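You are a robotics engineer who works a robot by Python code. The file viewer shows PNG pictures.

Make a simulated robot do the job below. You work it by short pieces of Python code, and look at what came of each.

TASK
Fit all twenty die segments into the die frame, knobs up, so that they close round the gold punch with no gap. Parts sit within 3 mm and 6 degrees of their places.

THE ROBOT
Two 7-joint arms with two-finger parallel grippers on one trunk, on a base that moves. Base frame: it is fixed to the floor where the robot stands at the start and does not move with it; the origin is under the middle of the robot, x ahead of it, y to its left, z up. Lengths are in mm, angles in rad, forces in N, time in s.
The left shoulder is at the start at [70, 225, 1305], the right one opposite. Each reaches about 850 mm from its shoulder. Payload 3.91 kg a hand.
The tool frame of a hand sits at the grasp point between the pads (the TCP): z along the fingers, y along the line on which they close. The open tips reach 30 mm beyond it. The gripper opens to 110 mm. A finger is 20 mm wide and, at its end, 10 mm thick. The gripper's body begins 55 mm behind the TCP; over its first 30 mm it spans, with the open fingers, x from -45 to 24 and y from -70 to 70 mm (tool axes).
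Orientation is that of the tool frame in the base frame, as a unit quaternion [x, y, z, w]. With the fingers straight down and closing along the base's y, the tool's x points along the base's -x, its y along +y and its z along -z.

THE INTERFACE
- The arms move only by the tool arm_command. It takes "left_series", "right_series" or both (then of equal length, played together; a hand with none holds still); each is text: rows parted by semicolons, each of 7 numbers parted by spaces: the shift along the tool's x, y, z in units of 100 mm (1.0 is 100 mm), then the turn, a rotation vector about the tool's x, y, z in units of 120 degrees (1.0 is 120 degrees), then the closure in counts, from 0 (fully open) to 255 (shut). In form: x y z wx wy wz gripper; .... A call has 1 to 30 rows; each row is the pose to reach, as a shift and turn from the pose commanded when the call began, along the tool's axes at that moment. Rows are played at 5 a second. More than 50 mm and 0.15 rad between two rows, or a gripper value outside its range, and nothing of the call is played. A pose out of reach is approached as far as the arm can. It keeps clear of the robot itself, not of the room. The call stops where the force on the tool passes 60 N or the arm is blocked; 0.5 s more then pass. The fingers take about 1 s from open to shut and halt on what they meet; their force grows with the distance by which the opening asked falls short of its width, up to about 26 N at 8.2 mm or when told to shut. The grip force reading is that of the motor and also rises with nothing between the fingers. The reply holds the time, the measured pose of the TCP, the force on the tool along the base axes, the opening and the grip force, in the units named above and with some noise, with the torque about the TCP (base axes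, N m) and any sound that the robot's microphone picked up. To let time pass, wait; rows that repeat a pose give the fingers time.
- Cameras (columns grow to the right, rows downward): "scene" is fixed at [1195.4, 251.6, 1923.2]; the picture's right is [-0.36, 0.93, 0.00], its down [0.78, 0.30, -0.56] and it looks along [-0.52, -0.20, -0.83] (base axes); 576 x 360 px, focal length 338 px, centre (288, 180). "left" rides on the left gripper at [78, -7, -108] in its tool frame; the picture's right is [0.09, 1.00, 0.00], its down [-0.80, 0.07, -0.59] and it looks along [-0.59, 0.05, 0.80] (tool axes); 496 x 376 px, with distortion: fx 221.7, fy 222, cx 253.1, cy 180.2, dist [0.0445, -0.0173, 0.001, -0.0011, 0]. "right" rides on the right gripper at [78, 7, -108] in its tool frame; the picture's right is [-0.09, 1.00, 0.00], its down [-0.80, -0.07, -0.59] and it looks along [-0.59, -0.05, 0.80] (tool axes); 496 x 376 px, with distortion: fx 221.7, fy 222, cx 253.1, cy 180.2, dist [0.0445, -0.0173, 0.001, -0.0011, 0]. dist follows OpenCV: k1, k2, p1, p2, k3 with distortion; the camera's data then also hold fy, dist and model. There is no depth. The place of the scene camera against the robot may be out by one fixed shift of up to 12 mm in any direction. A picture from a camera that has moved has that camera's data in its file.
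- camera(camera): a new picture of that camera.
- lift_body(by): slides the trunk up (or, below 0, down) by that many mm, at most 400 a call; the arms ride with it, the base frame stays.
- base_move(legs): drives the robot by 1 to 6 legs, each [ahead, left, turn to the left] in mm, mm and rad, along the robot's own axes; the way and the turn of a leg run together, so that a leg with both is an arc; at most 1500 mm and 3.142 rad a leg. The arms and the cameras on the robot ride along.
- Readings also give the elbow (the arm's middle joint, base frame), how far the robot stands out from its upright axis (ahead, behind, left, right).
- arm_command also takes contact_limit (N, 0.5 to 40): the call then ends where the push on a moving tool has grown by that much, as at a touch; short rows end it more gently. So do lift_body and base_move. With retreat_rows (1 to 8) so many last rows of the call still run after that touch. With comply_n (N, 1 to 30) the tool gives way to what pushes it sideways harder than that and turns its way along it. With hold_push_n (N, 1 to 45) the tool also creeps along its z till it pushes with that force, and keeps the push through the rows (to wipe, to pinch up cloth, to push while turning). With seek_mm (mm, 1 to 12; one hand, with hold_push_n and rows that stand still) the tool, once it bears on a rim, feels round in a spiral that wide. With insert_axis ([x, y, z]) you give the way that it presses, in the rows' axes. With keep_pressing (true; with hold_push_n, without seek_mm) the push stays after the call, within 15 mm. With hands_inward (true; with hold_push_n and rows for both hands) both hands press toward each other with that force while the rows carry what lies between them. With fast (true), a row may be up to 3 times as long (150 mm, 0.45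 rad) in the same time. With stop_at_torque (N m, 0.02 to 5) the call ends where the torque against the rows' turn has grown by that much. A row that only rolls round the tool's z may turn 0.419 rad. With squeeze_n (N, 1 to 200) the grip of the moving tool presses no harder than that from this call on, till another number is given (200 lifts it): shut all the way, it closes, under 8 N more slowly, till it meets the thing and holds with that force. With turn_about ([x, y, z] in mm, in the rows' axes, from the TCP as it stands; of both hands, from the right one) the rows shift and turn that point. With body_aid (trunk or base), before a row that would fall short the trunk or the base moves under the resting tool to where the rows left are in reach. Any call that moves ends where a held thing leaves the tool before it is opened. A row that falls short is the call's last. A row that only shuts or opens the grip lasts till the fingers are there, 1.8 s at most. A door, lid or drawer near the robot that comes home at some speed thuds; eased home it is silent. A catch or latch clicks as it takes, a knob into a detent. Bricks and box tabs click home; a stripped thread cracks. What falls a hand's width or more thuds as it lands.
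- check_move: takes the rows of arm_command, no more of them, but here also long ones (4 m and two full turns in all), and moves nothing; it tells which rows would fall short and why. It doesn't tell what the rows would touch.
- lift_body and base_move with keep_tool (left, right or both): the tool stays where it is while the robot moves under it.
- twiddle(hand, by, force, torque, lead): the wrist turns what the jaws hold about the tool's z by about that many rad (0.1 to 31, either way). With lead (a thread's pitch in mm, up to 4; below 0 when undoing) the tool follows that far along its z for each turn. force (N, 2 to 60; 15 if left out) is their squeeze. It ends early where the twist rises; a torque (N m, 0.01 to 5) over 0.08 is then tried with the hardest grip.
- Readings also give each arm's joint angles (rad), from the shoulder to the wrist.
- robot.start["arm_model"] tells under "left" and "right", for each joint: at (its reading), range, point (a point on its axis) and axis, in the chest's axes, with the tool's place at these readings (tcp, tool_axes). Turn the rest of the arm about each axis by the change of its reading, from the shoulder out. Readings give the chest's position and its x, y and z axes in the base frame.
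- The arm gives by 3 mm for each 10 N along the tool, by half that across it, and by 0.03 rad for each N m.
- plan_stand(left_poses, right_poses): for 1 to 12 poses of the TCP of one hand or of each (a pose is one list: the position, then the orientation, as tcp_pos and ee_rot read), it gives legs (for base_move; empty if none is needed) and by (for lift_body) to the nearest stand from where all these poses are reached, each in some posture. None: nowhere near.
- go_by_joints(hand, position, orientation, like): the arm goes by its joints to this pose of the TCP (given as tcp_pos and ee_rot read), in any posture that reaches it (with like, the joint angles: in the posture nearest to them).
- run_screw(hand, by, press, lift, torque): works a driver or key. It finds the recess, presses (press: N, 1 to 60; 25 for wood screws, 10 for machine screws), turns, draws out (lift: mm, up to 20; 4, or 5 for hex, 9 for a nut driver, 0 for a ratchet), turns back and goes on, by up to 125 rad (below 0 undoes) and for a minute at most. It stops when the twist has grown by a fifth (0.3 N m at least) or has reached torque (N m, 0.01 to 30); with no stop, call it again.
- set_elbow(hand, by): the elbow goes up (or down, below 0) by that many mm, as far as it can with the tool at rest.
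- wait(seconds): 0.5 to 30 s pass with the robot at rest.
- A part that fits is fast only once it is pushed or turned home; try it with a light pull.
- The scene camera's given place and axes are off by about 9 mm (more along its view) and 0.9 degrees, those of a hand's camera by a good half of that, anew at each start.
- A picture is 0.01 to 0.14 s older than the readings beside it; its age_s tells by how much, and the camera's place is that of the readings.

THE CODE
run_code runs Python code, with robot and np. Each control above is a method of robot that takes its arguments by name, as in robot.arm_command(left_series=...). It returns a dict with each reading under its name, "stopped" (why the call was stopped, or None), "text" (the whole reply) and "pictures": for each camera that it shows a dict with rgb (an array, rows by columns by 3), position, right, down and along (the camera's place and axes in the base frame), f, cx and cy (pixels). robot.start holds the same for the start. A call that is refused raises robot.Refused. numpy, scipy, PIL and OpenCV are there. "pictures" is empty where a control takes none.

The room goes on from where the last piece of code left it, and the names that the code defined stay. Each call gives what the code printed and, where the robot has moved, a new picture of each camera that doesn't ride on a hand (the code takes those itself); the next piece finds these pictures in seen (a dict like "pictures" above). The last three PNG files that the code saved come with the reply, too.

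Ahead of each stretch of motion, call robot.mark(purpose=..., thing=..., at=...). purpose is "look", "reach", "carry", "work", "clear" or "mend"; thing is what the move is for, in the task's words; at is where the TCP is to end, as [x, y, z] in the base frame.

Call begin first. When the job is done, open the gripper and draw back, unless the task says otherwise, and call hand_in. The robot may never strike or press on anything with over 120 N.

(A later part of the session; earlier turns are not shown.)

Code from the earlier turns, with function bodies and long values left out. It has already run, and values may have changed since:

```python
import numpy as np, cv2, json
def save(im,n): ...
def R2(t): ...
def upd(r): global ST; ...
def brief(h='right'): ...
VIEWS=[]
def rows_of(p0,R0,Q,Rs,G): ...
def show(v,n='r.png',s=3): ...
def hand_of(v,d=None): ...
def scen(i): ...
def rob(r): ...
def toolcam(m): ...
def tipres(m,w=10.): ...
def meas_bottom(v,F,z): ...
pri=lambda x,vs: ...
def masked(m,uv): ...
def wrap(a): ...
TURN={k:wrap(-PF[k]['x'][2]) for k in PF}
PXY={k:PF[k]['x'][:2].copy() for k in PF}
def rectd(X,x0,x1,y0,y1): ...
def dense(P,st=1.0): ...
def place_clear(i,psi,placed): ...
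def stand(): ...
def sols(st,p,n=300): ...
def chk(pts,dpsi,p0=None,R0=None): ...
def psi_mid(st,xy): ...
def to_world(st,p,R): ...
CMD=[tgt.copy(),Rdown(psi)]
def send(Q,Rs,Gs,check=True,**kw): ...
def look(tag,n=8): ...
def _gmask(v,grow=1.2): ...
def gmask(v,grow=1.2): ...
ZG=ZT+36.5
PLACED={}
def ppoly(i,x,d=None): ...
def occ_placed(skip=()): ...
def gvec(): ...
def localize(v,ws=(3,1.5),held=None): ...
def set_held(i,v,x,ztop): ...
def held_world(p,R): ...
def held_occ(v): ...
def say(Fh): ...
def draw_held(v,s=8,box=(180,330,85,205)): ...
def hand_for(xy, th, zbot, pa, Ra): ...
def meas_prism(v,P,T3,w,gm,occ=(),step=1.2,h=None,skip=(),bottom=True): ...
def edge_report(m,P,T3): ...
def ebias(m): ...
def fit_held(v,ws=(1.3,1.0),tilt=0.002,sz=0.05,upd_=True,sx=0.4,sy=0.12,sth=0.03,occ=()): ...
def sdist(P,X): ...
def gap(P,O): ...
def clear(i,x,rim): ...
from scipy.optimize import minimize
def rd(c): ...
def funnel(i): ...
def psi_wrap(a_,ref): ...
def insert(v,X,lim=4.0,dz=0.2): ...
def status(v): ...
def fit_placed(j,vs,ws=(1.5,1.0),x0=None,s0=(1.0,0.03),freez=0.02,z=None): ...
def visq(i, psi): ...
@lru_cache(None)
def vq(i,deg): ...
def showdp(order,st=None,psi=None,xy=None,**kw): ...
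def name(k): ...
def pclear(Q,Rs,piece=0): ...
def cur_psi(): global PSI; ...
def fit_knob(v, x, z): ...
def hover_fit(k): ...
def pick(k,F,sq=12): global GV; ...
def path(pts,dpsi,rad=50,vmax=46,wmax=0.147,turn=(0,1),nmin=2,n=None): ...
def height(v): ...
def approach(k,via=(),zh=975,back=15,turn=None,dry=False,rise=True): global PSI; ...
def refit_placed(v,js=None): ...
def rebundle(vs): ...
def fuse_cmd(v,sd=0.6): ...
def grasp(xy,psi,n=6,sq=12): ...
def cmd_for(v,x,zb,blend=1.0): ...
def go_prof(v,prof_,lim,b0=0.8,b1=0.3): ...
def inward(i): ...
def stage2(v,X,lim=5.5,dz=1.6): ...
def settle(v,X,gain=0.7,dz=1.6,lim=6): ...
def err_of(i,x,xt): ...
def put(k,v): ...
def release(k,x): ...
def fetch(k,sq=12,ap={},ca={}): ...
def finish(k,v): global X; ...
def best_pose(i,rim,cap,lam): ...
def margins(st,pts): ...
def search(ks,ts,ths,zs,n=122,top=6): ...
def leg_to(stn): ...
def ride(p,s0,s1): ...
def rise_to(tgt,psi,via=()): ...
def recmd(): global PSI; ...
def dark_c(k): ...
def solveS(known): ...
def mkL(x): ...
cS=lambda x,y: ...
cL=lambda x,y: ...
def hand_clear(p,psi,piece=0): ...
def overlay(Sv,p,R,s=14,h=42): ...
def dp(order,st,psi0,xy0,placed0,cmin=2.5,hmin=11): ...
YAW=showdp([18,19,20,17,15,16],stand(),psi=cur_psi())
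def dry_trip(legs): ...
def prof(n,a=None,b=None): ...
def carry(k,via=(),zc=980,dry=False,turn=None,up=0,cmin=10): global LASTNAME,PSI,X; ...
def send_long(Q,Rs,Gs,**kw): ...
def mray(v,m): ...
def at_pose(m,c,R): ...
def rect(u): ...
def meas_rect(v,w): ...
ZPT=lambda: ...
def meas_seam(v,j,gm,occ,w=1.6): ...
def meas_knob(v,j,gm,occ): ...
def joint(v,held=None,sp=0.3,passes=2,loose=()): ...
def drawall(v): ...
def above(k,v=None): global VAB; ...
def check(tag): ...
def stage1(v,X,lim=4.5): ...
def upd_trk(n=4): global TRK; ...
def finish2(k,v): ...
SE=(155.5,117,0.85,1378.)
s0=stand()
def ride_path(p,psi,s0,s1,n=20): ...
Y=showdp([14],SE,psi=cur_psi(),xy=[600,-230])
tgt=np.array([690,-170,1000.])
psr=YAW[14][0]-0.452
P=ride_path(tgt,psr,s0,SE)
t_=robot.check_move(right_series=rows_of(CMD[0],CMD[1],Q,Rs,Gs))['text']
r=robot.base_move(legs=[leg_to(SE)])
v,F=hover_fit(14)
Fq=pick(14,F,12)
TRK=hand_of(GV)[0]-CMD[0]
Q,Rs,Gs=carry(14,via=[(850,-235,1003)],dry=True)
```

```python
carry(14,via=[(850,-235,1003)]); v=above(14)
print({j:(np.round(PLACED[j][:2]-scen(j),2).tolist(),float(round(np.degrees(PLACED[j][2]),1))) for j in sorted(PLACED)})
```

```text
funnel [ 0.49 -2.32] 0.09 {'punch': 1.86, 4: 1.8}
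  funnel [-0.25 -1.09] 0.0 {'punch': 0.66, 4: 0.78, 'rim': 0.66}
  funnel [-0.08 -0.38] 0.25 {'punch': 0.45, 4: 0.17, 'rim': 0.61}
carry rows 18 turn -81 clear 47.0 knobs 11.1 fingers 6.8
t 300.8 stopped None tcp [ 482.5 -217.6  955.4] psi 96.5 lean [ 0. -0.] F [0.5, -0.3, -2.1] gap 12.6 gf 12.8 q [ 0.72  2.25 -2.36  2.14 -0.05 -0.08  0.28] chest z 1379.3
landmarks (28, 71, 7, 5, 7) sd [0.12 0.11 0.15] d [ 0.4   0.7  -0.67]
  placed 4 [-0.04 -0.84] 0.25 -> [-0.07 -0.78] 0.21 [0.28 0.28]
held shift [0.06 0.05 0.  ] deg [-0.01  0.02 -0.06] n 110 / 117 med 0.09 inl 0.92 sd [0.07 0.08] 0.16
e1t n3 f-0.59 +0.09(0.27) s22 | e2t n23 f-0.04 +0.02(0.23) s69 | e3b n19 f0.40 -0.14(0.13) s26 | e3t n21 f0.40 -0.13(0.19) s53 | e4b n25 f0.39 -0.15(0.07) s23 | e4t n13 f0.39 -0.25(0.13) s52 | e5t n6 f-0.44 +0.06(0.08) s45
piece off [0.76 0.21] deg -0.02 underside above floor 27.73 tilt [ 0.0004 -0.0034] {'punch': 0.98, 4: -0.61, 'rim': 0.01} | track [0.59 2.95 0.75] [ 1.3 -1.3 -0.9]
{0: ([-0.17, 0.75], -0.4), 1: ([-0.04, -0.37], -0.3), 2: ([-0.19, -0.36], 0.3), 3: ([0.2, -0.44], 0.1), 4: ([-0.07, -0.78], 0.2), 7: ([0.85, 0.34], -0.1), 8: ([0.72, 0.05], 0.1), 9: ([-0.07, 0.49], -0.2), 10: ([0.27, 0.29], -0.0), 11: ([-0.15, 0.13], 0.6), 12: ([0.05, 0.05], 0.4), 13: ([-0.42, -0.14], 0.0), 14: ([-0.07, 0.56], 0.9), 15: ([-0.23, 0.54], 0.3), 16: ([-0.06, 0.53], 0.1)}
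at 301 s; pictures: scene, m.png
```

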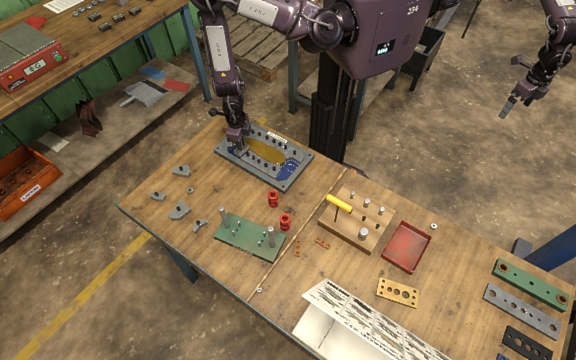

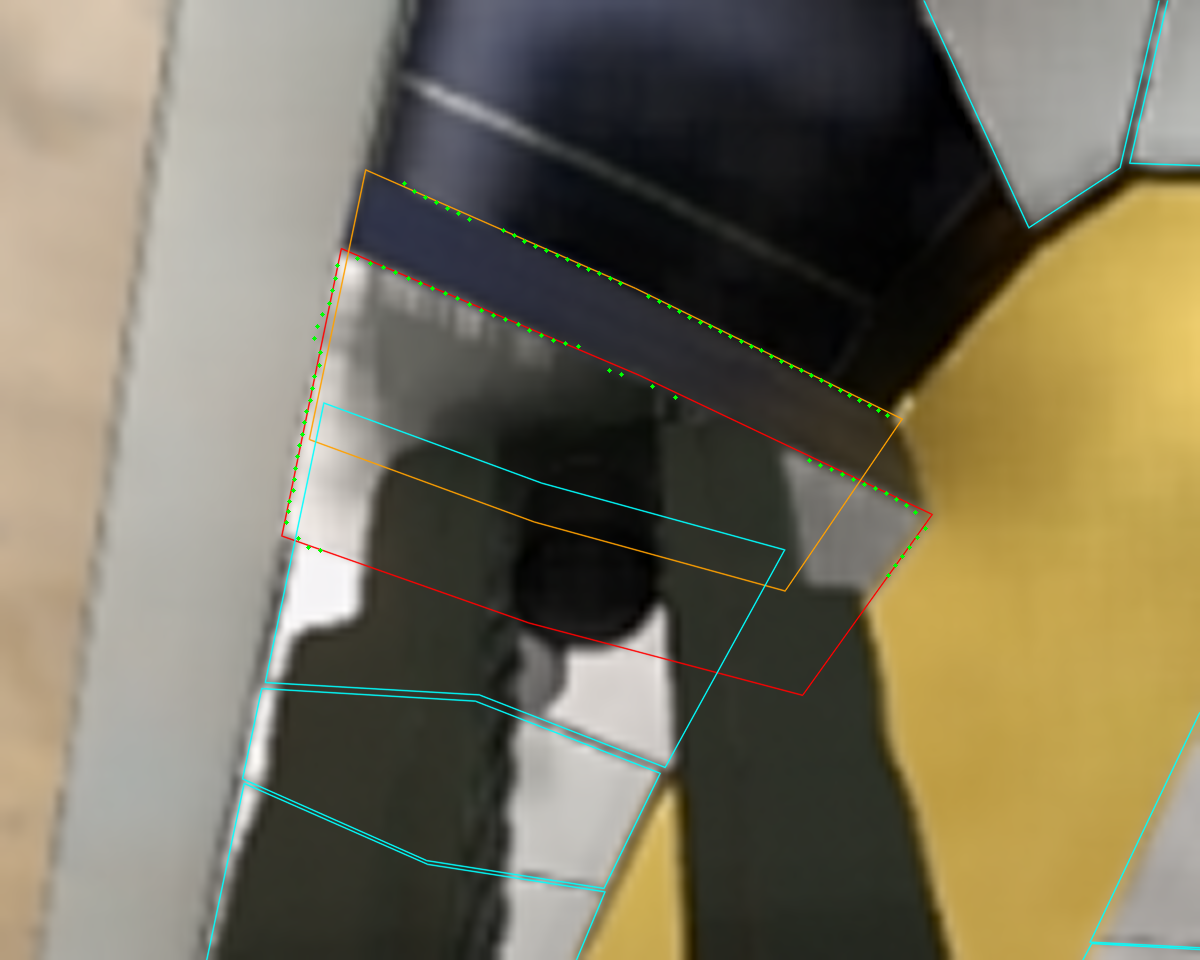

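```python
def gaps(): return {(j,(j+1)%20):round(float(gap(ppoly(j,PLACED[j]),ppoly((j+1)%20,PLACED[(j+1)%20]))),2) for j in sorted(PLACED) if (j+1)%20 in PLACED}
print(gaps())
al=np.array([.233,.972])
for s in (-0.8,-0.4,0,0.4):
    x5=np.r_[scen(5)+s*al,0]; c5=clear(5,x5,True); PLACED[5]=x5; x=best_pose(6,True,0.8,0.05); print(s,rd(c5),'-> 6 at',np.round(x[:2]-scen(6),2),round(np.degrees(x[2]),2),rd(clear(6,x,True))); del PLACED[5]
im=np.full((900,700,3),255,np.uint8); c0=np.mean([scen(i) for i in range(20)],0); f=lambda P:np.round(np.c_[350+(P[:,0]-c0[0])*3,450-(P[:,1]-c0[1])*3]).astype(np.int32)
for i in range(20):
    cv2.polylines(im,[f(ppoly(i,PLACED.get(i,np.r_[scen(i),0])))],True,(0,0,0) if i in PLACED else (255,0,0),1,cv2.LINE_AA); cv2.putText(im,str(i),tuple(f(scen(i)[None])[0].tolist()),0,0.5,(0,0,255),1)
save(im,'o.png')
```

```text
{(0, 1): 1.66, (1, 2): 0.41, (2, 3): 0.49, (3, 4): 0.89, (7, 8): 0.69, (8, 9): 1.36, (9, 10): 0.34, (10, 11): 0.1, (11, 12): 0.49, (12, 13): 0.23, (13, 14): 0.95, (14, 15): 0.35, (15, 16): 0.54}
-0.8 {'punch': 0.58, 4: 0.54, 'rim': 0.68} -> 6 at [ 0.29 -0.13] 0.49 {'punch': 0.59, 5: -0.16, 7: -0.15, 'rim': 0.22}
-0.4 {'punch': 0.49, 4: 0.14, 'rim': 0.69} -> 6 at [ 0.45 -0.13] -0.0 {'punch': 0.85, 5: 0.13, 7: -0.01, 'rim': 0.23}
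0 {'punch': 0.4, 4: -0.26, 'rim': 0.7} -> 6 at [0.48 0.16] -0.08 {'punch': 0.7, 5: 0.2, 7: 0.15, 'rim': 0.25}
0.4 {'punch': 0.31, 4: -0.56, 'rim': 0.71} -> 6 at [0.46 0.42] -0.09 {'punch': 0.54, 5: 0.36, 7: 0.28, 'rim': 0.34}
at 301 s; pictures: o.png
```

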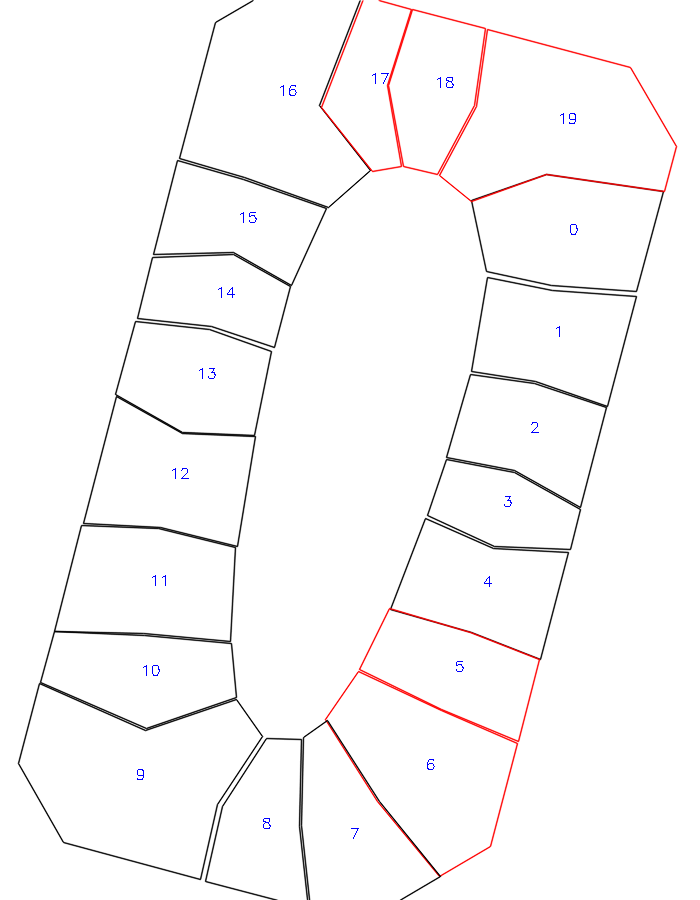

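```python
TRK=np.array([0.6,2.4,0.7]); X=funnel(5); X=(X[0],X[1],np.r_[scen(5)+0.9*al+[0.1,0],0])
r=stage1(v,X); print(r['stopped']); v,x=check('mid5'); assert not r['stopped']
upd_trk(); r=stage2(v,X,lim=7); v,x=check('in5'); save(draw_held(v),'s.png'); print('along',round((x[:2]-scen(5))@al,2))
Fq=fit_held(v,upd_=False,sx=0.4,sy=0.1,sth=0.008); say(Fq)
```

```text
funnel [ 0.5  -2.28] 0.03 {'punch': 1.86, 4: 1.81}
  funnel [-0.23 -1.04] -0.0 {'punch': 0.65, 4: 0.8, 'rim': 0.66}
  funnel [-0.07 -0.36] 0.21 {'punch': 0.47, 4: 0.2, 'rim': 0.61}
None
mid5 F [-0.4, -0.5, -2.3] landmarks (21, 62, 6, 5, 7) [0.11 0.1  0.15]
piece off [-0.86 -1.23] deg 0.02 underside above floor 13.52 tilt [ 0.0003 -0.0024] {'punch': 0.17, 4: 1.17, 'rim': 1.2} | track [-0.03  2.35  0.73] [ 0.3 -1.5 -0.5]
mean track [0.28 2.65 0.74]
in5 F [-1.6, 0.2, -0.7] landmarks (10, 50, 6, 4, 6) [0.11 0.12 0.16]
  moved 4 [-0.07 -0.78] -> [-0.53 -0.49] 0.89
piece off [ 0.02 -0.01] deg 0.03 underside above floor -1.00 tilt [ 0.0025 -0.0033] {'punch': 0.42, 4: -0.03, 'rim': 0.67} | track [-0.05  1.61  1.34] [1.2 0.7 0.1]
along -0.01
held shift [ 0.2  -0.04  0.  ] deg [-0.05  0.03 -0.1 ] n 91 / 117 med 0.22 inl 0.80 sd [0.07 0.09] 0.16
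at 305 s; pictures: scene, s.png
```

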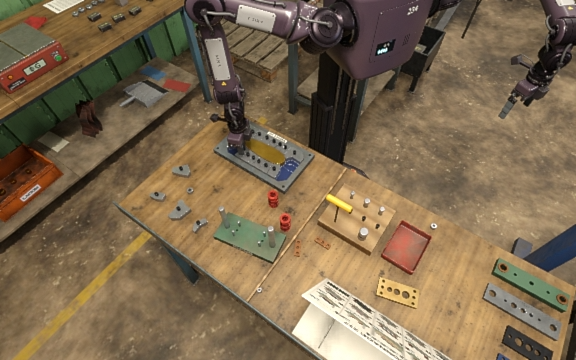

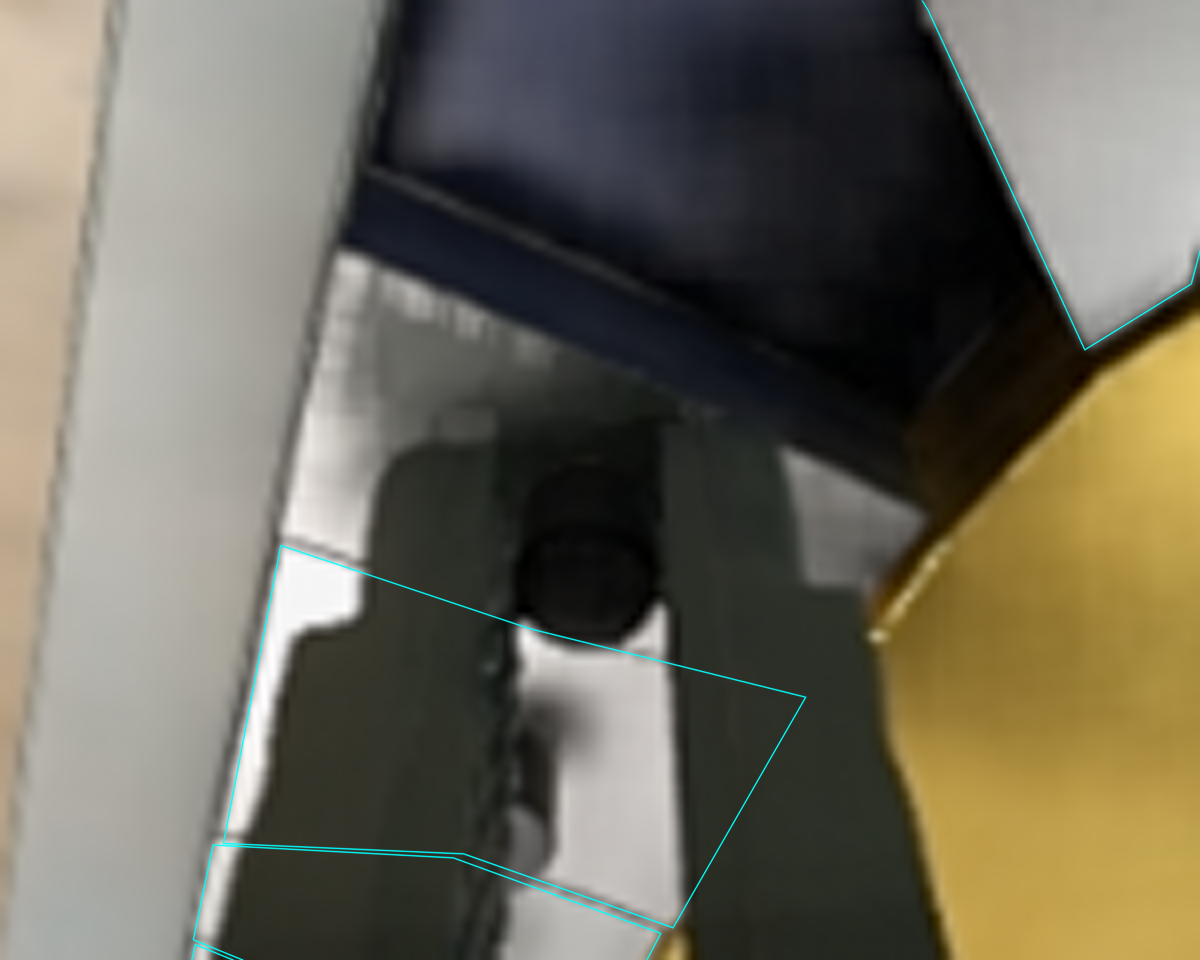

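```python
h=height(v); xt=np.r_[scen(5)+1.15*al+[0.15,0],0]
r=go_prof(v,[(h,(x+xt)/2),(h,xt)],8,1,1); v,x=check('set5'); print('along',round((x[:2]-scen(5))@al,2))
Fq=fit_held(v,upd_=False,sx=0.4,sy=0.1,sth=0.008); say(Fq); save(draw_held(v),'s.png')
```

```text
set5 F [-0.4, -2.2, 1.3] landmarks (10, 49, 6, 4, 6) [0.11 0.12 0.17]
piece off [0.12 0.2 ] deg 0.04 underside above floor -0.86 tilt [ 0.0025 -0.0005] {'punch': 0.41, 4: -0.24, 'rim': 0.62} | track [-0.35  0.8   1.47] [-1.7  0.8  0.7]
along 0.22
held shift [ 0.23 -0.04  0.  ] deg [-0.06  0.03 -0.09] n 89 / 117 med 0.25 inl 0.72 sd [0.07 0.09] 0.16
at 306 s; pictures: scene, s.png
```

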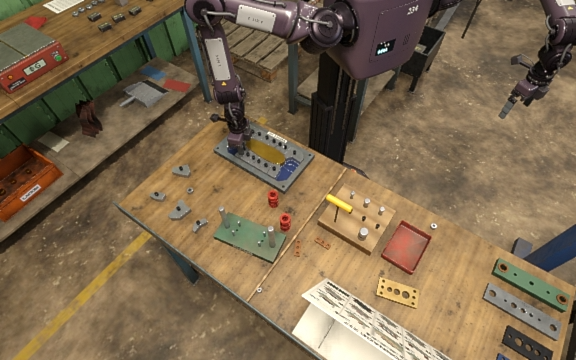

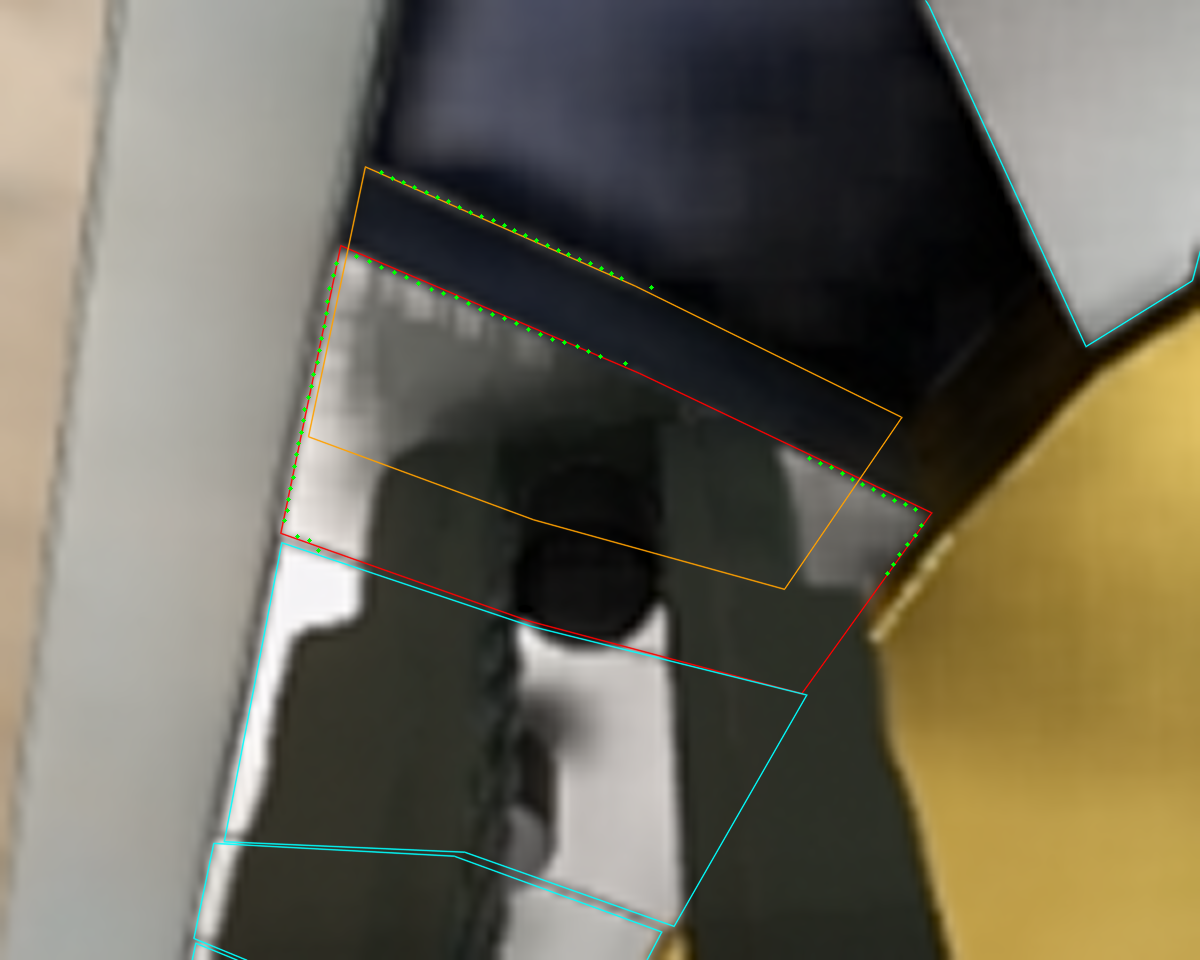

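```python
x=x+np.r_[-0.2*al,0]; v2=release(14,x); TRK=np.array([0.2,2.0,0.7]); print(gaps())
s0=stand()
for SF in [(100,-110,0.55,1380.),(92.6,-145.5,0.55,1380.),(83.3,-184.4,0.6,1380.),(111,-68,0.45,1380.),(125,-9,0.4,1380.)]:
    ks=[8,4,5,3]; print(SF); 
    for order in ([8,4,5,3],[3,8,4,5],[3,5,8,4],[3,8,5,4]):
        showdp(order,SF,psi=cur_psi()+SF[2]-s0[2],xy=[600,-300])
    break
for t,th in ((-130,0.55),(-160,0.55),(-200,0.6),(-90,0.45),(-30,0.4)): search([8,4,5,3],[t],[th],(1380,),n=124)
```

```text
released gap 22.7 F [-1.1, 0.9, -0.1] track [-0.2   1.67  0.62]
  placed 5 was [0.07 0.01] 0.04 seen [-0.23 -0.13] -0.09 sd [0.12 0.11] 0.21 n 43
{(0, 1): 1.66, (1, 2): 0.41, (2, 3): 0.49, (3, 4): 0.29, (4, 5): -0.16, (7, 8): 0.69, (8, 9): 1.36, (9, 10): 0.34, (10, 11): 0.1, (11, 12): 0.49, (12, 13): 0.23, (13, 14): 0.95, (14, 15): 0.35, (15, 16): 0.54}
(100, -110, 0.55, 1380.0)
cost 147
8 17 [125.  55.] [32.11, 4.86, 0.13, 0.21, 0.41, 0.4]
4 18 [180. 160.] [210.02, 4.99, 0.12, 0.19, 0.49, 0.4]
5 19 [197. 205.] [96.93, 7.91, 0.1, 0.09, 0.44, 0.41]
3 6 [204.  55.] [203.87, 16.28, 0.11, 0.12, 0.57, 0.3]
cost 149
3 6 [ 54. 265.] [238.0, 9.16, 0.11, 0.13, 0.57, 0.3]
8 17 [245. 175.] [28.04, 7.53, 0.12, 0.17, 0.41, 0.4]
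4 18 [180. 160.] [210.02, 4.99, 0.12, 0.19, 0.49, 0.4]
5 19 [122. 130.] [94.31, 14.91, 0.1, 0.09, 0.44, 0.41]
cost 146
3 6 [ 54. 265.] [238.0, 9.16, 0.11, 0.13, 0.57, 0.3]
5 19 [247. 255.] [72.08, 18.79, 0.11, 0.09, 0.44, 0.41]
8 17 [245. 175.] [28.04, 7.53, 0.12, 0.17, 0.41, 0.4]
4 18 [180. 160.] [210.02, 4.99, 0.12, 0.19, 0.49, 0.4]
cost 148
3 6 [ 54. 265.] [238.0, 9.16, 0.11, 0.13, 0.57, 0.3]
8 17 [245. 175.] [28.04, 7.53, 0.12, 0.17, 0.41, 0.4]
5 19 [197. 205.] [96.93, 7.91, 0.1, 0.09, 0.44, 0.41]
4 18 [205. 185.] [201.27, 5.63, 0.13, 0.18, 0.49, 0.4]
[90.24, -155.25, 0.55, 1380.0] [0.32 0.38 0.38 0.22] pick [0.32 0.51 0.46 0.58]
[83.25, -184.41, 0.55, 1380.0] [0.19 0.38 0.38 0.27] pick [0.19 0.49 0.45 0.56]
[73.93, -223.29, 0.6, 1380.0] [0.11 0.38 0.38 0.31] pick [0.11 0.49 0.45 0.55]
[99.56, -116.37, 0.45, 1380.0] [0.26 0.38 0.38 0.23] pick [0.26 0.49 0.45 0.56]
[113.54, -58.05, 0.4, 1380.0] [0.36 0.37 0.37 0.2 ] pick [0.36 0.49 0.45 0.58]
at 307 s; pictures: scene
```

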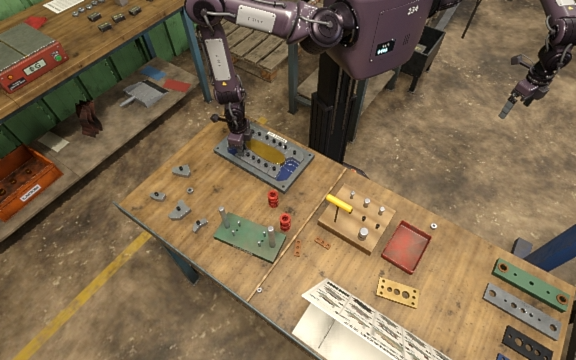

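```python
Y=showdp([3]); print(np.degrees(TURN[3]),np.degrees(psi_mid(stand(),PXY[3])[0]),np.degrees(psi_mid(stand(),scen(6))[0]))
for a in range(-30,300,15): print(a,round(place_clear(6,np.radians(a),PLACED),1),np.round(vq(6,a%360),2),end=' | ')
YAW.update(Y); print()
Q,Rs,Gs=approach(3,dry=True); print(robot.check_move(right_series=rows_of(CMD[0],CMD[1],Q,Rs,Gs))['text']); print(np.degrees(np.arctan2(inward(6)[1],inward(6)[0])))
```

```text
cost 36
3 6 [149.   0.] [226.45, 5.19, 0.1, 0.12, 0.23, 0.3]
-148.94861122597328 78.46092934976485 124.17995502128564
-30 5.0 [0.15 0.25] | -15 5.2 [0.11 0.13] | 0 5.2 [0.1  0.12] | 15 4.8 [0.1  0.12] | 30 8.8 [0.12 0.12] | 45 13.9 [0.1  0.12] | 60 16.4 [0.11 0.12] | 75 12.7 [0.12 0.13] | 90 7.5 [0.11 0.13] | 105 4.5 [0.13 0.18] | 120 5.9 [0.11 0.14] | 135 4.5 [0.12 0.16] | 150 5.0 [0.11 0.14] | 165 5.2 [0.11 0.14] | 180 5.2 [0.15 0.16] | 195 4.8 [0.1  0.11] | 210 8.8 [0.1  0.11] | 225 13.9 [0.12 0.15] | 240 16.4 [0.11 0.13] | 255 12.7 [0.11 0.13] | 270 7.5 [0.12 0.13] | 285 4.5 [0.13 0.13] | 
approach rows 11 clear 157.3 turn 53
every row is in reach
140.05264152093875
at 307 s; pictures: scene
```

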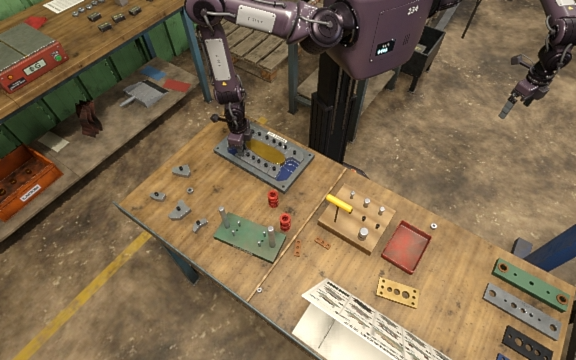

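```python
YAW[3]=(np.radians(197),np.radians(48))
Q,Rs,Gs=approach(3,dry=True); t_=robot.check_move(right_series=rows_of(CMD[0],CMD[1],Q,Rs,Gs))['text']; print(t_); assert 'every row' in t_
v=fetch(3,sq=17)
```

```text
approach rows 16 clear 156.0 turn 101
every row is in reach
approach rows 16 clear 156.0 turn 101
t 310.7 stopped None tcp [ 614.5 -407.6  976.5] psi -163.1 lean [0. 0.] F [-0.2, -0.1, 0.3] gap 23.6 gf 0.1 q [ 0.45  1.92 -2.38  1.35  0.38  0.52 -1.08] chest z 1378.3
hover fit 3 [ 627.8 -404.5] moved [-0.3 -0.9] turn -149.1 inset 0.24 inl 0.99 (flipped 0.09) n 95 knob [ 0.07 -0.25] 19 loc (17, 0.075, array([0.33, 0.45, 0.01]), array([0.47, 0.45, 0.44]))
t 313.4 stopped None tcp [ 627.9 -404.3  914.1] psi -162.9 lean [0.0017 0.0023] F [-0.7, 0.9, 0.3] gap 12.7 gf 15.1 q [ 0.31  1.57 -2.57  1.09  0.75  0.36 -0.69] chest z 1378.2
held shift [-0.83 -0.04 -0.02] deg [-0.    0.07  0.55] n 161 / 162 med 0.21 inl 0.90 sd [0.07 0.08] 0.13
e0t n8 f-0.64 +0.35(0.07) s11 | e1t n10 f-0.63 +0.33(0.09) s37 | e2t n7 f-0.48 +0.31(0.06) s48 | e3t n16 f-0.12 +0.20(0.10) s59 | e4b n26 f0.41 -0.18(0.09) s35 | e4t n26 f0.41 +0.02(0.08) s99 | e5b n26 f0.40 -0.37(0.08) s24 | e5t n26 f0.40 -0.01(0.09) s49 | e6t n16 f-0.12 +0.18(0.18) s19
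in hand [-1.12  0.11 37.45] before [-0.29  0.31 37.47] loc None track [0.3  2.28 1.33]
  funnel [ 3.14 -2.02] 0.26 {'punch': 4.07, 5: 0.88, 7: 0.87}
  funnel [0.47 0.02] -0.11 {'punch': 0.76, 5: 0.14, 7: 0.08, 'rim': 0.22}
  funnel [0.25 0.11] -0.13 {'punch': 0.53, 5: 0.14, 7: -0.05, 'rim': 0.45}
carry rows 25 turn -149 clear 214.5 knobs 7.4 fingers 14.7
t 318.5 stopped None tcp [ 474.2 -254.   954.7] psi 48.0 lean [-0.0018 -0.0008] F [-0.3, -0.4, -4.2] gap 12.7 gf 14.9 q [ 0.48  2.11 -2.37  2.06  0.22 -0.    1.21] chest z 1379.2
few frame points
landmarks (1, 69, 9, 5, 9) sd [0.13 0.14 0.15] d [0.09 0.79 0.07]
  placed 5 [-0.23 -0.13] -0.09 -> [-0.04 -0.02] -0.27 [0.25 0.28]
  placed 7 [0.85 0.34] -0.13 -> [0.59 0.58] 0.06 [0.15 0.15]
  placed 12 [0.05 0.05] 0.37 -> [-0.49  0.16] 0.14 [0.13 0.18]
held shift [-0.15  0.1  -0.02] deg [-0.02  0.03 -0.15] n 135 / 161 med 0.17 inl 0.86 sd [0.06 0.07] 0.14
e1t n5 f-0.63 +0.14(0.25) s62 | e2t n7 f-0.48 +0.22(0.12) s50 | e3t n16 f-0.12 +0.04(0.16) s57 | e4b n22 f0.41 -0.09(0.10) s29 | e4t n26 f0.41 -0.18(0.26) s126 | e5b n26 f0.41 -0.13(0.13) s33 | e5t n26 f0.41 -0.31(0.10) s116 | e6t n7 f-0.12 +0.43(0.20) s123
piece off [ 4.02 -2.25] deg 0.18 underside above floor 28.07 tilt [ 0.0003 -0.0023] {'punch': 4.94, 5: 0.87, 7: 1.46, 'rim': -3.9} | track [1.11 1.65 1.17] [-1.4  1.5  1.2]
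at 319 s; pictures: scene, h.png, g.png, m.png
```

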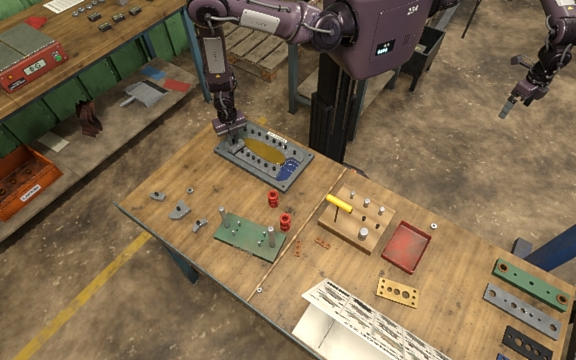

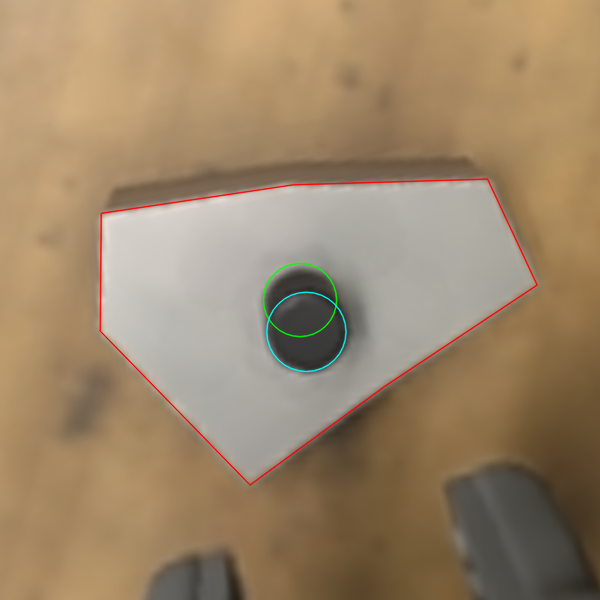

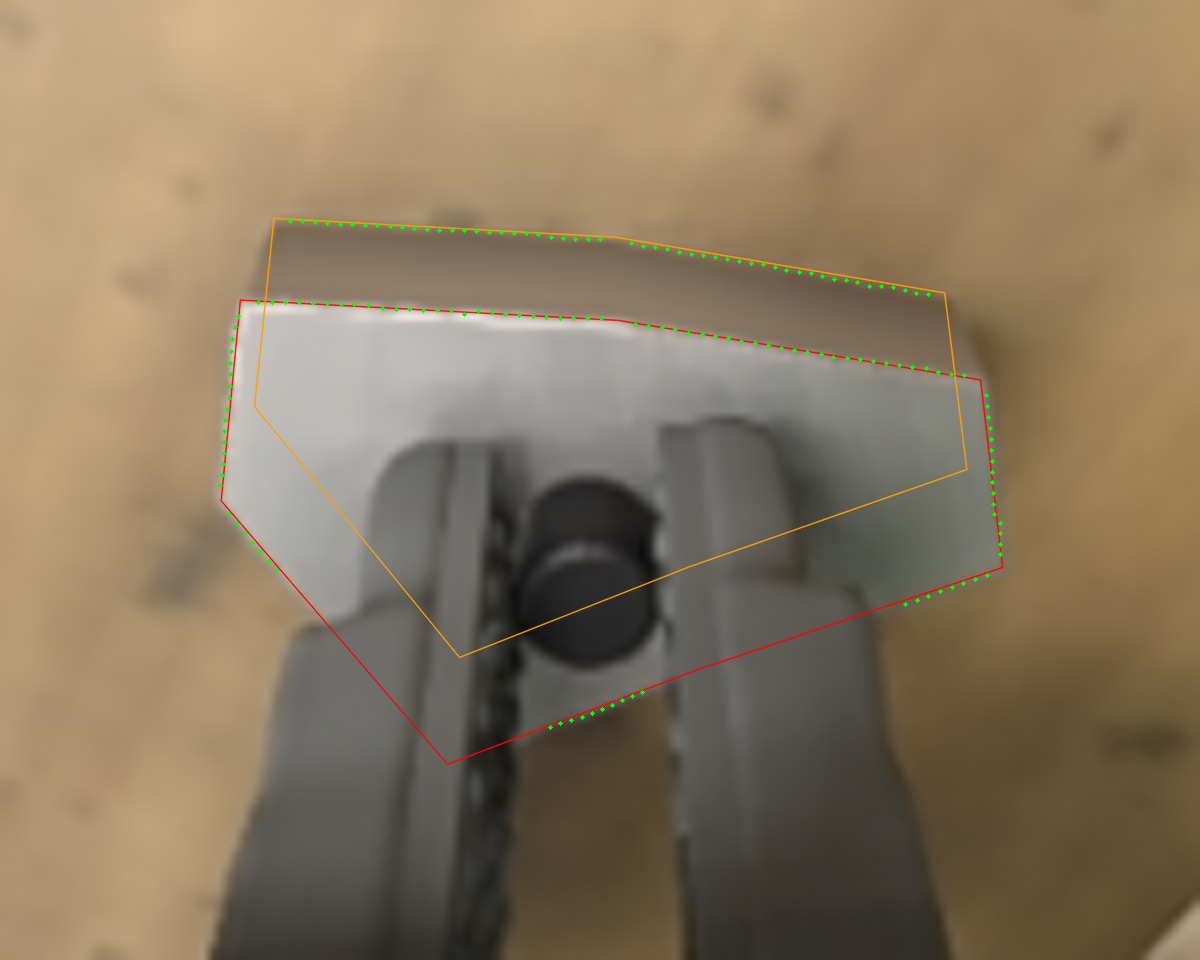

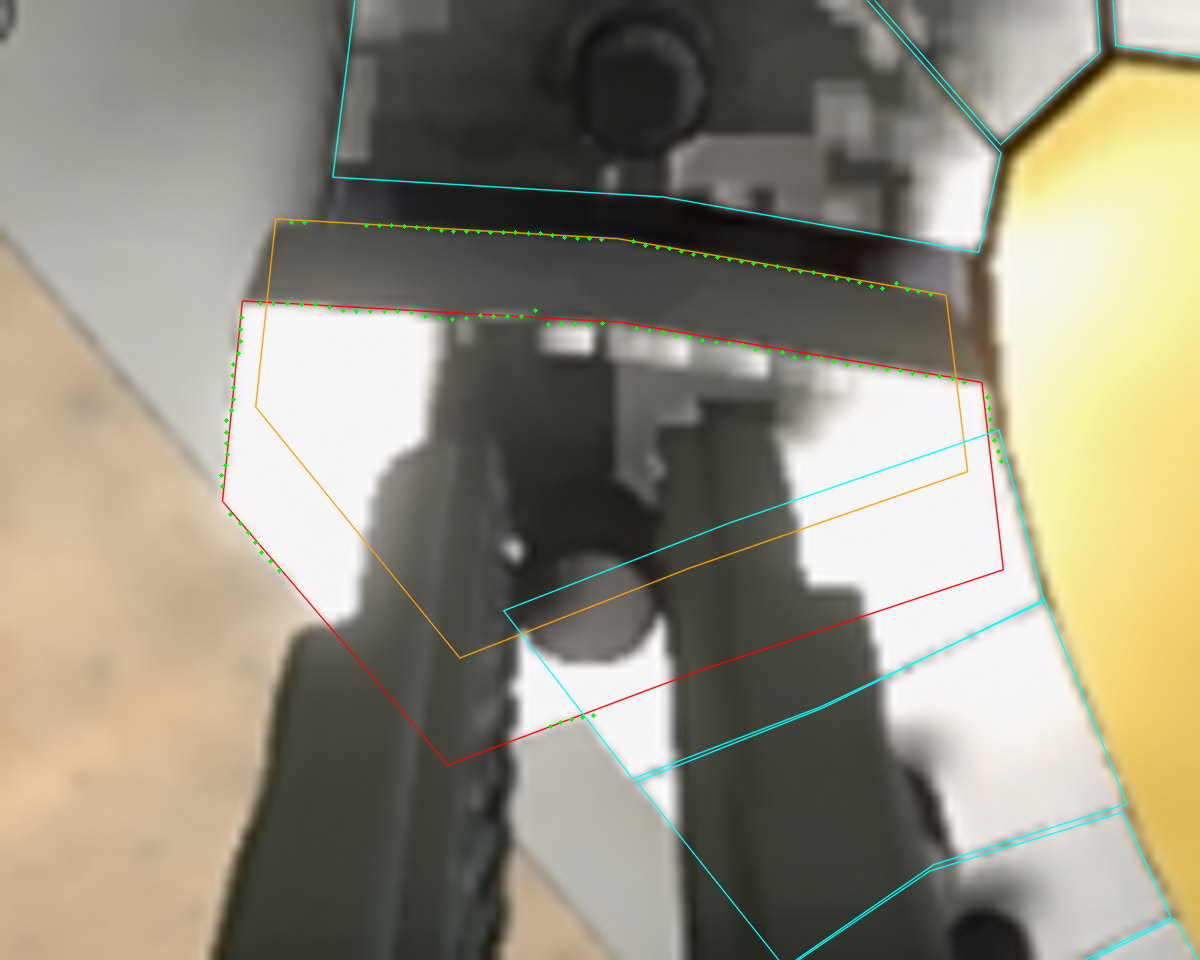

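```python
def outboard(i,d,dirn=None):
    u=(inward(i) if dirn is None else dirn); w=np.r_[-u[1],u[0],0]; x0=np.r_[scen(i),0]-d*u
    def f(a):
        c=clear(i,x0+a[0]*w+[0,0,a[1]/30],False); c=np.array([c[j] for j in c if j!='punch']); return 0.1*np.log(np.exp(-c/0.1).sum())+0.3*a[1]**2
    s=minimize(f,np.zeros(2),method='Nelder-Mead',options=dict(initial_simplex=[[0,0],[.5,0],[0,.5]],xatol=0.01,fatol=1e-3)); x=x0+s.x[0]*w+[0,0,s.x[1]/30]
    print('  out',d,np.round(x[:2]-scen(i),2),round(np.degrees(x[2]),2),rd(clear(i,x,True))); return x
def wedge1(v,i,d=6.5,push=0.3,lim=6):
    xa=outboard(i,d); xb=outboard(i,d*0.55); xc=outboard(i,1.0); xd=outboard(i,-push); h=height(v)
    r=go_prof(v,[(h-0.8,xa),(25.2,xa),(23,xa),(20.6,xa),(18.2,xa),(16.3,xa),(15.2,xb),(14.6,xc),(14.1,xd),(13.7,xd)],lim,0.8,0.3)
    return r,xd
TRK=np.array([0.6,2.0,0.9]); r,xd=wedge1(v,6); print(r['stopped']); v,x=check('mid6')
Fq=fit_held(v,upd_=False,sx=0.4,sy=0.1,sth=0.01); say(Fq); save(draw_held(v),'m.png')
```

```text
out 6.5 [ 5.39 -3.68] 0.32 {'punch': 6.85, 5: 1.61, 7: 1.6, 'rim': -5.83}
  out 3.575 [ 3.08 -1.89] 0.07 {'punch': 3.99, 5: 0.95, 7: 0.96, 'rim': -2.88}
  out 1.0 [ 1.01 -0.35] 0.05 {'punch': 1.42, 5: 0.33, 7: 0.34, 'rim': -0.39}
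  out -0.3 [0.05 0.53] 0.09 {'punch': 0.12, 5: -0.0, 7: 0.1, 'rim': 0.76}
None
few frame points
mid6 F [0.6, 1.4, -4.1] landmarks (0, 66, 9, 5, 10) [0.12 0.12 0.13]
piece off [-0.02  0.33] deg 0.19 underside above floor 13.45 tilt [-0.0014 -0.003 ] {'punch': 0.16, 5: 0.05, 7: -0.11, 'rim': 0.73} | track [0.63 1.66 0.73] [-0.7 -0.2  2.9]
held shift [-0.06 -0.04 -0.  ] deg [-0.01 -0.01 -0.07] n 97 / 161 med 0.17 inl 0.90 sd [0.07 0.09] 0.16
at 321 s; pictures: scene, m.png
```

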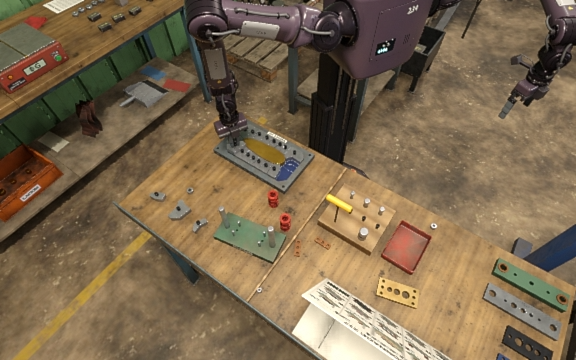

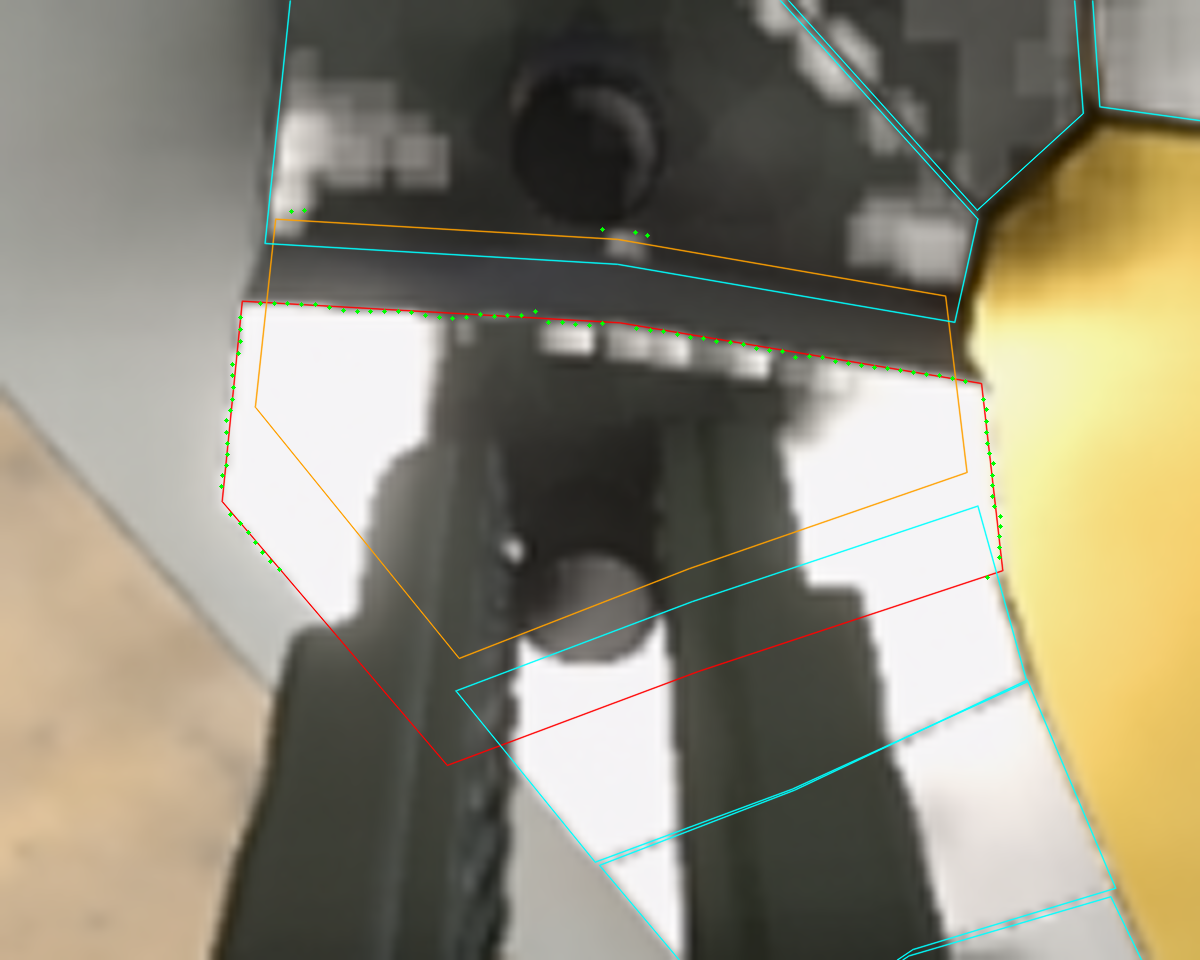

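```python
xb=outboard(6,0.05); X=(xb,xb,xb); v=finish2(3,v); print(gaps())
```

```text
out 0.05 [0.25 0.22] 0.05 {'punch': 0.47, 5: 0.11, 7: 0.1, 'rim': 0.5}
stop None
few frame points
in6 F [0.6, -1.2, -2.9] landmarks (0, 32, 8, 5, 9) [0.12 0.11 0.13]
  moved 5 [-0.04 -0.02] -> [0.27 0.67] -0.08
piece off [0.43 0.14] deg 0.25 underside above floor -1.33 tilt [ 0.0011 -0.0016] {'punch': 0.62, 5: 0.88, 7: 0.13, 'rim': 0.24} | track [0.89 1.85 1.1 ] [-2.1  2.2  6.3]
held shift [ 0.13  0.03 -0.01] deg [ 0.01 -0.01 -0.22] n 116 / 162 med 0.16 inl 0.87 sd [0.07 0.07] 0.13
few frame points
released gap 18.4 F [-0.1, -0.2, 0.3] track [0.29 1.73 0.63]
  placed 6 was [0.43 0.14] 0.25 seen [-0.12 -0.09] -0.19 sd [0.21 0.18] 0.43 n 23
mean track [0.37 1.65 1.09]
{(0, 1): 1.66, (1, 2): 0.41, (2, 3): 0.42, (3, 4): 0.22, (4, 5): -0.51, (5, 6): 1.39, (6, 7): -0.36, (7, 8): 0.45, (8, 9): 1.44, (9, 10): 0.3, (10, 11): 0.15, (11, 12): 0.38, (12, 13): 0.29, (13, 14): 1.01, (14, 15): 0.4, (15, 16): 0.54}
at 324 s; pictures: scene, s.png
```

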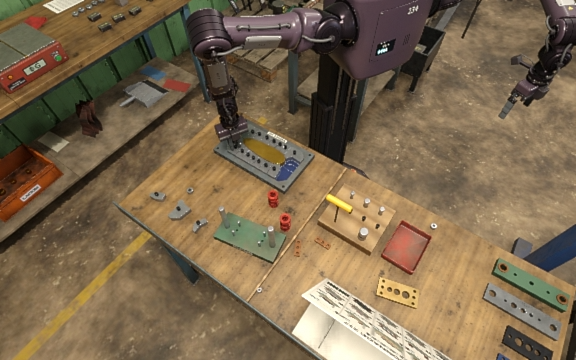

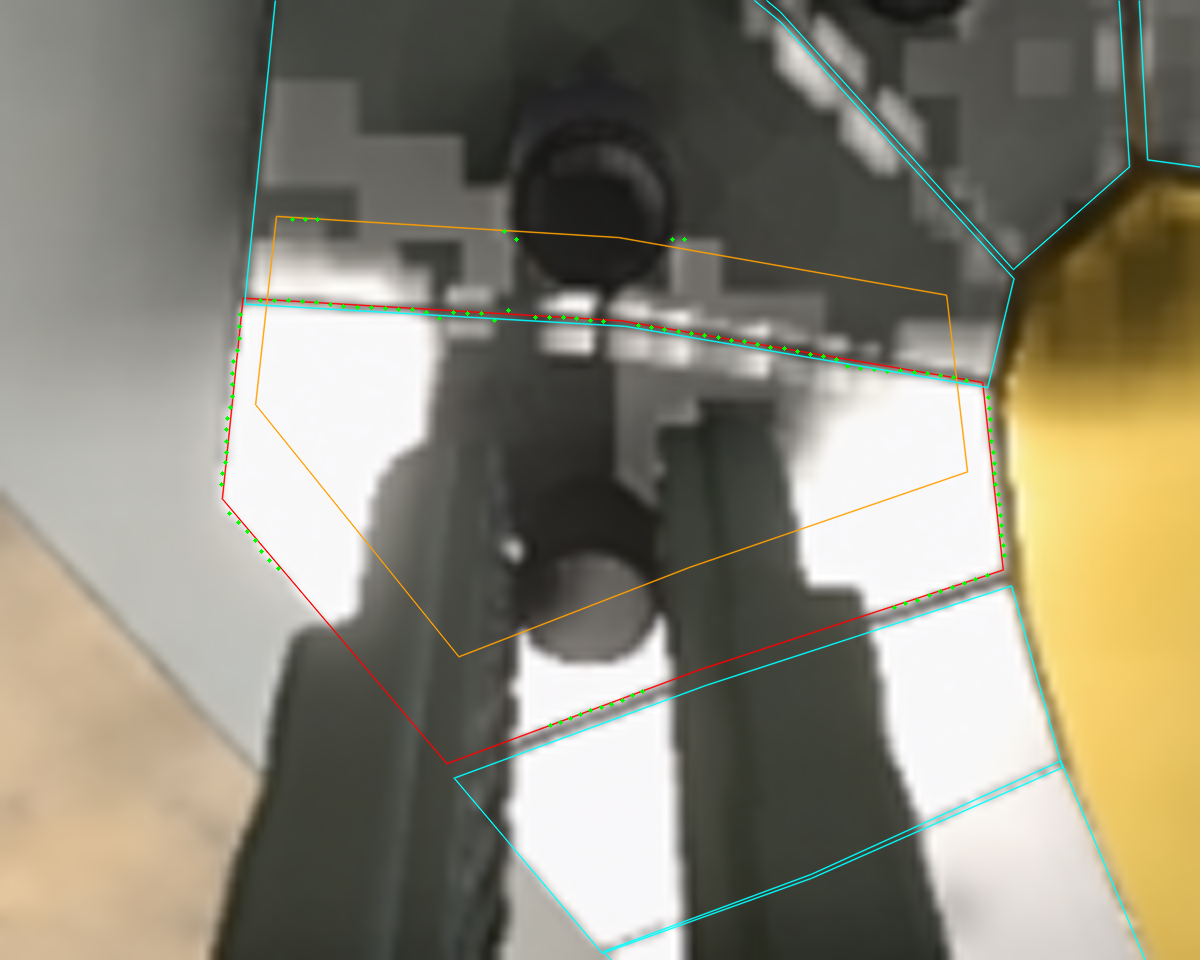

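```python
s0=stand(); search([8,4,5],np.arange(-200,61,20),np.arange(0.3,1.01,0.05),(1380,),n=122,top=8)
for SF in [(97,-118,0.6,1380.),(106,-78,0.5,1380.),(92,-138,0.65,1380.)]:
    print(SF); showdp([8,4,5],SF,psi=cur_psi()+SF[2]-s0[2],xy=[600,-300])
for a in range(0,360,15): print(a,[float(round(place_clear(17,np.radians(a),PLACED),1))],np.round(vq(17,a),2),round(min(hand_clear(np.r_[PXY[8],z],np.radians(a+70)) for z in (912,975))),end=' | ')
print([round(np.degrees(np.arctan2(inward(i)[1],inward(i)[0]))) for i in (17,18,19)],{k:round(np.degrees(TURN[k])) for k in (8,4,5)})
```

```text
[81.3, -183.95, 0.65, 1380.0] [0.37 0.38 0.37] pick [0.37 0.53 0.47]
[76.64, -203.39, 0.7, 1380.0] [0.38 0.38 0.37] pick [0.38 0.55 0.48]
[99.94, -106.19, 0.5, 1380.0] [0.38 0.38 0.37] pick [0.39 0.51 0.46]
[95.28, -125.63, 0.55, 1380.0] [0.38 0.38 0.37] pick [0.42 0.52 0.47]
[71.98, -222.83, 0.75, 1380.0] [0.38 0.38 0.37] pick [0.38 0.56 0.49]
[90.62, -145.07, 0.6, 1380.0] [0.38 0.38 0.37] pick [0.44 0.53 0.48]
[85.96, -164.51, 0.65, 1380.0] [0.38 0.37 0.37] pick [0.44 0.55 0.48]
[81.3, -183.95, 0.7, 1380.0] [0.38 0.37 0.37] pick [0.45 0.56 0.49]
(97, -118, 0.6, 1380.0)
cost 113
8 17 [125.  55.] [32.11, 4.86, 0.13, 0.21, 0.42, 0.4]
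4 18 [180. 160.] [210.02, 4.99, 0.12, 0.19, 0.5, 0.4]
5 19 [122. 130.] [94.31, 14.91, 0.1, 0.09, 0.45, 0.41]
(106, -78, 0.5, 1380.0)
cost 114
8 17 [125.  55.] [32.11, 4.86, 0.13, 0.21, 0.41, 0.4]
4 18 [180. 160.] [210.02, 4.99, 0.12, 0.19, 0.48, 0.4]
5 19 [122. 130.] [94.31, 14.91, 0.1, 0.09, 0.44, 0.4]
(92, -138, 0.65, 1380.0)
cost 113
8 17 [125.  55.] [32.11, 4.86, 0.13, 0.21, 0.42, 0.4]
4 18 [180. 160.] [210.02, 4.99, 0.12, 0.19, 0.52, 0.4]
5 19 [122. 130.] [94.31, 14.91, 0.1, 0.09, 0.46, 0.41]
0 [8.0] [0.13 0.14] 24 | 15 [8.7] [0.13 0.15] 36 | 30 [7.1] [0.13 0.19] 41 | 45 [7.4] [0.15 0.23] 40 | 60 [3.2] [0.12 0.21] 31 | 75 [1.2] [0.13 0.25] 16 | 90 [3.0] [0.12 0.21] 1 | 105 [3.0] [0.13 0.22] 11 | 120 [1.2] [0.15 0.44] 16 | 135 [3.2] [0.14 0.24] 15 | 150 [7.9] [0.12 0.18] 7 | 165 [7.0] [0.13 0.17] 17 | 180 [8.0] [0.12 0.16] 21 | 195 [8.7] [0.14 0.17] 0 | 210 [7.1] [0.11 0.17] 0 | 225 [7.4] [0.13 0.2 ] 0 | 240 [3.2] [0.15 0.37] 0 | 255 [1.2] [0.14 0.28] 19 | 270 [3.0] [0.15 0.31] 9 | 285 [3.0] [0.12 0.18] 11 | 300 [1.2] [0.12 0.16] 16 | 315 [3.2] [0.2  0.19] 15 | 330 [7.9] [0.15 0.16] 6 | 345 [7.0] [0.14 0.15] 7 | [-90, -101, -147] {8: -70, 4: -20, 5: 8}
at 324 s; pictures: none, as the robot has not moved
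```

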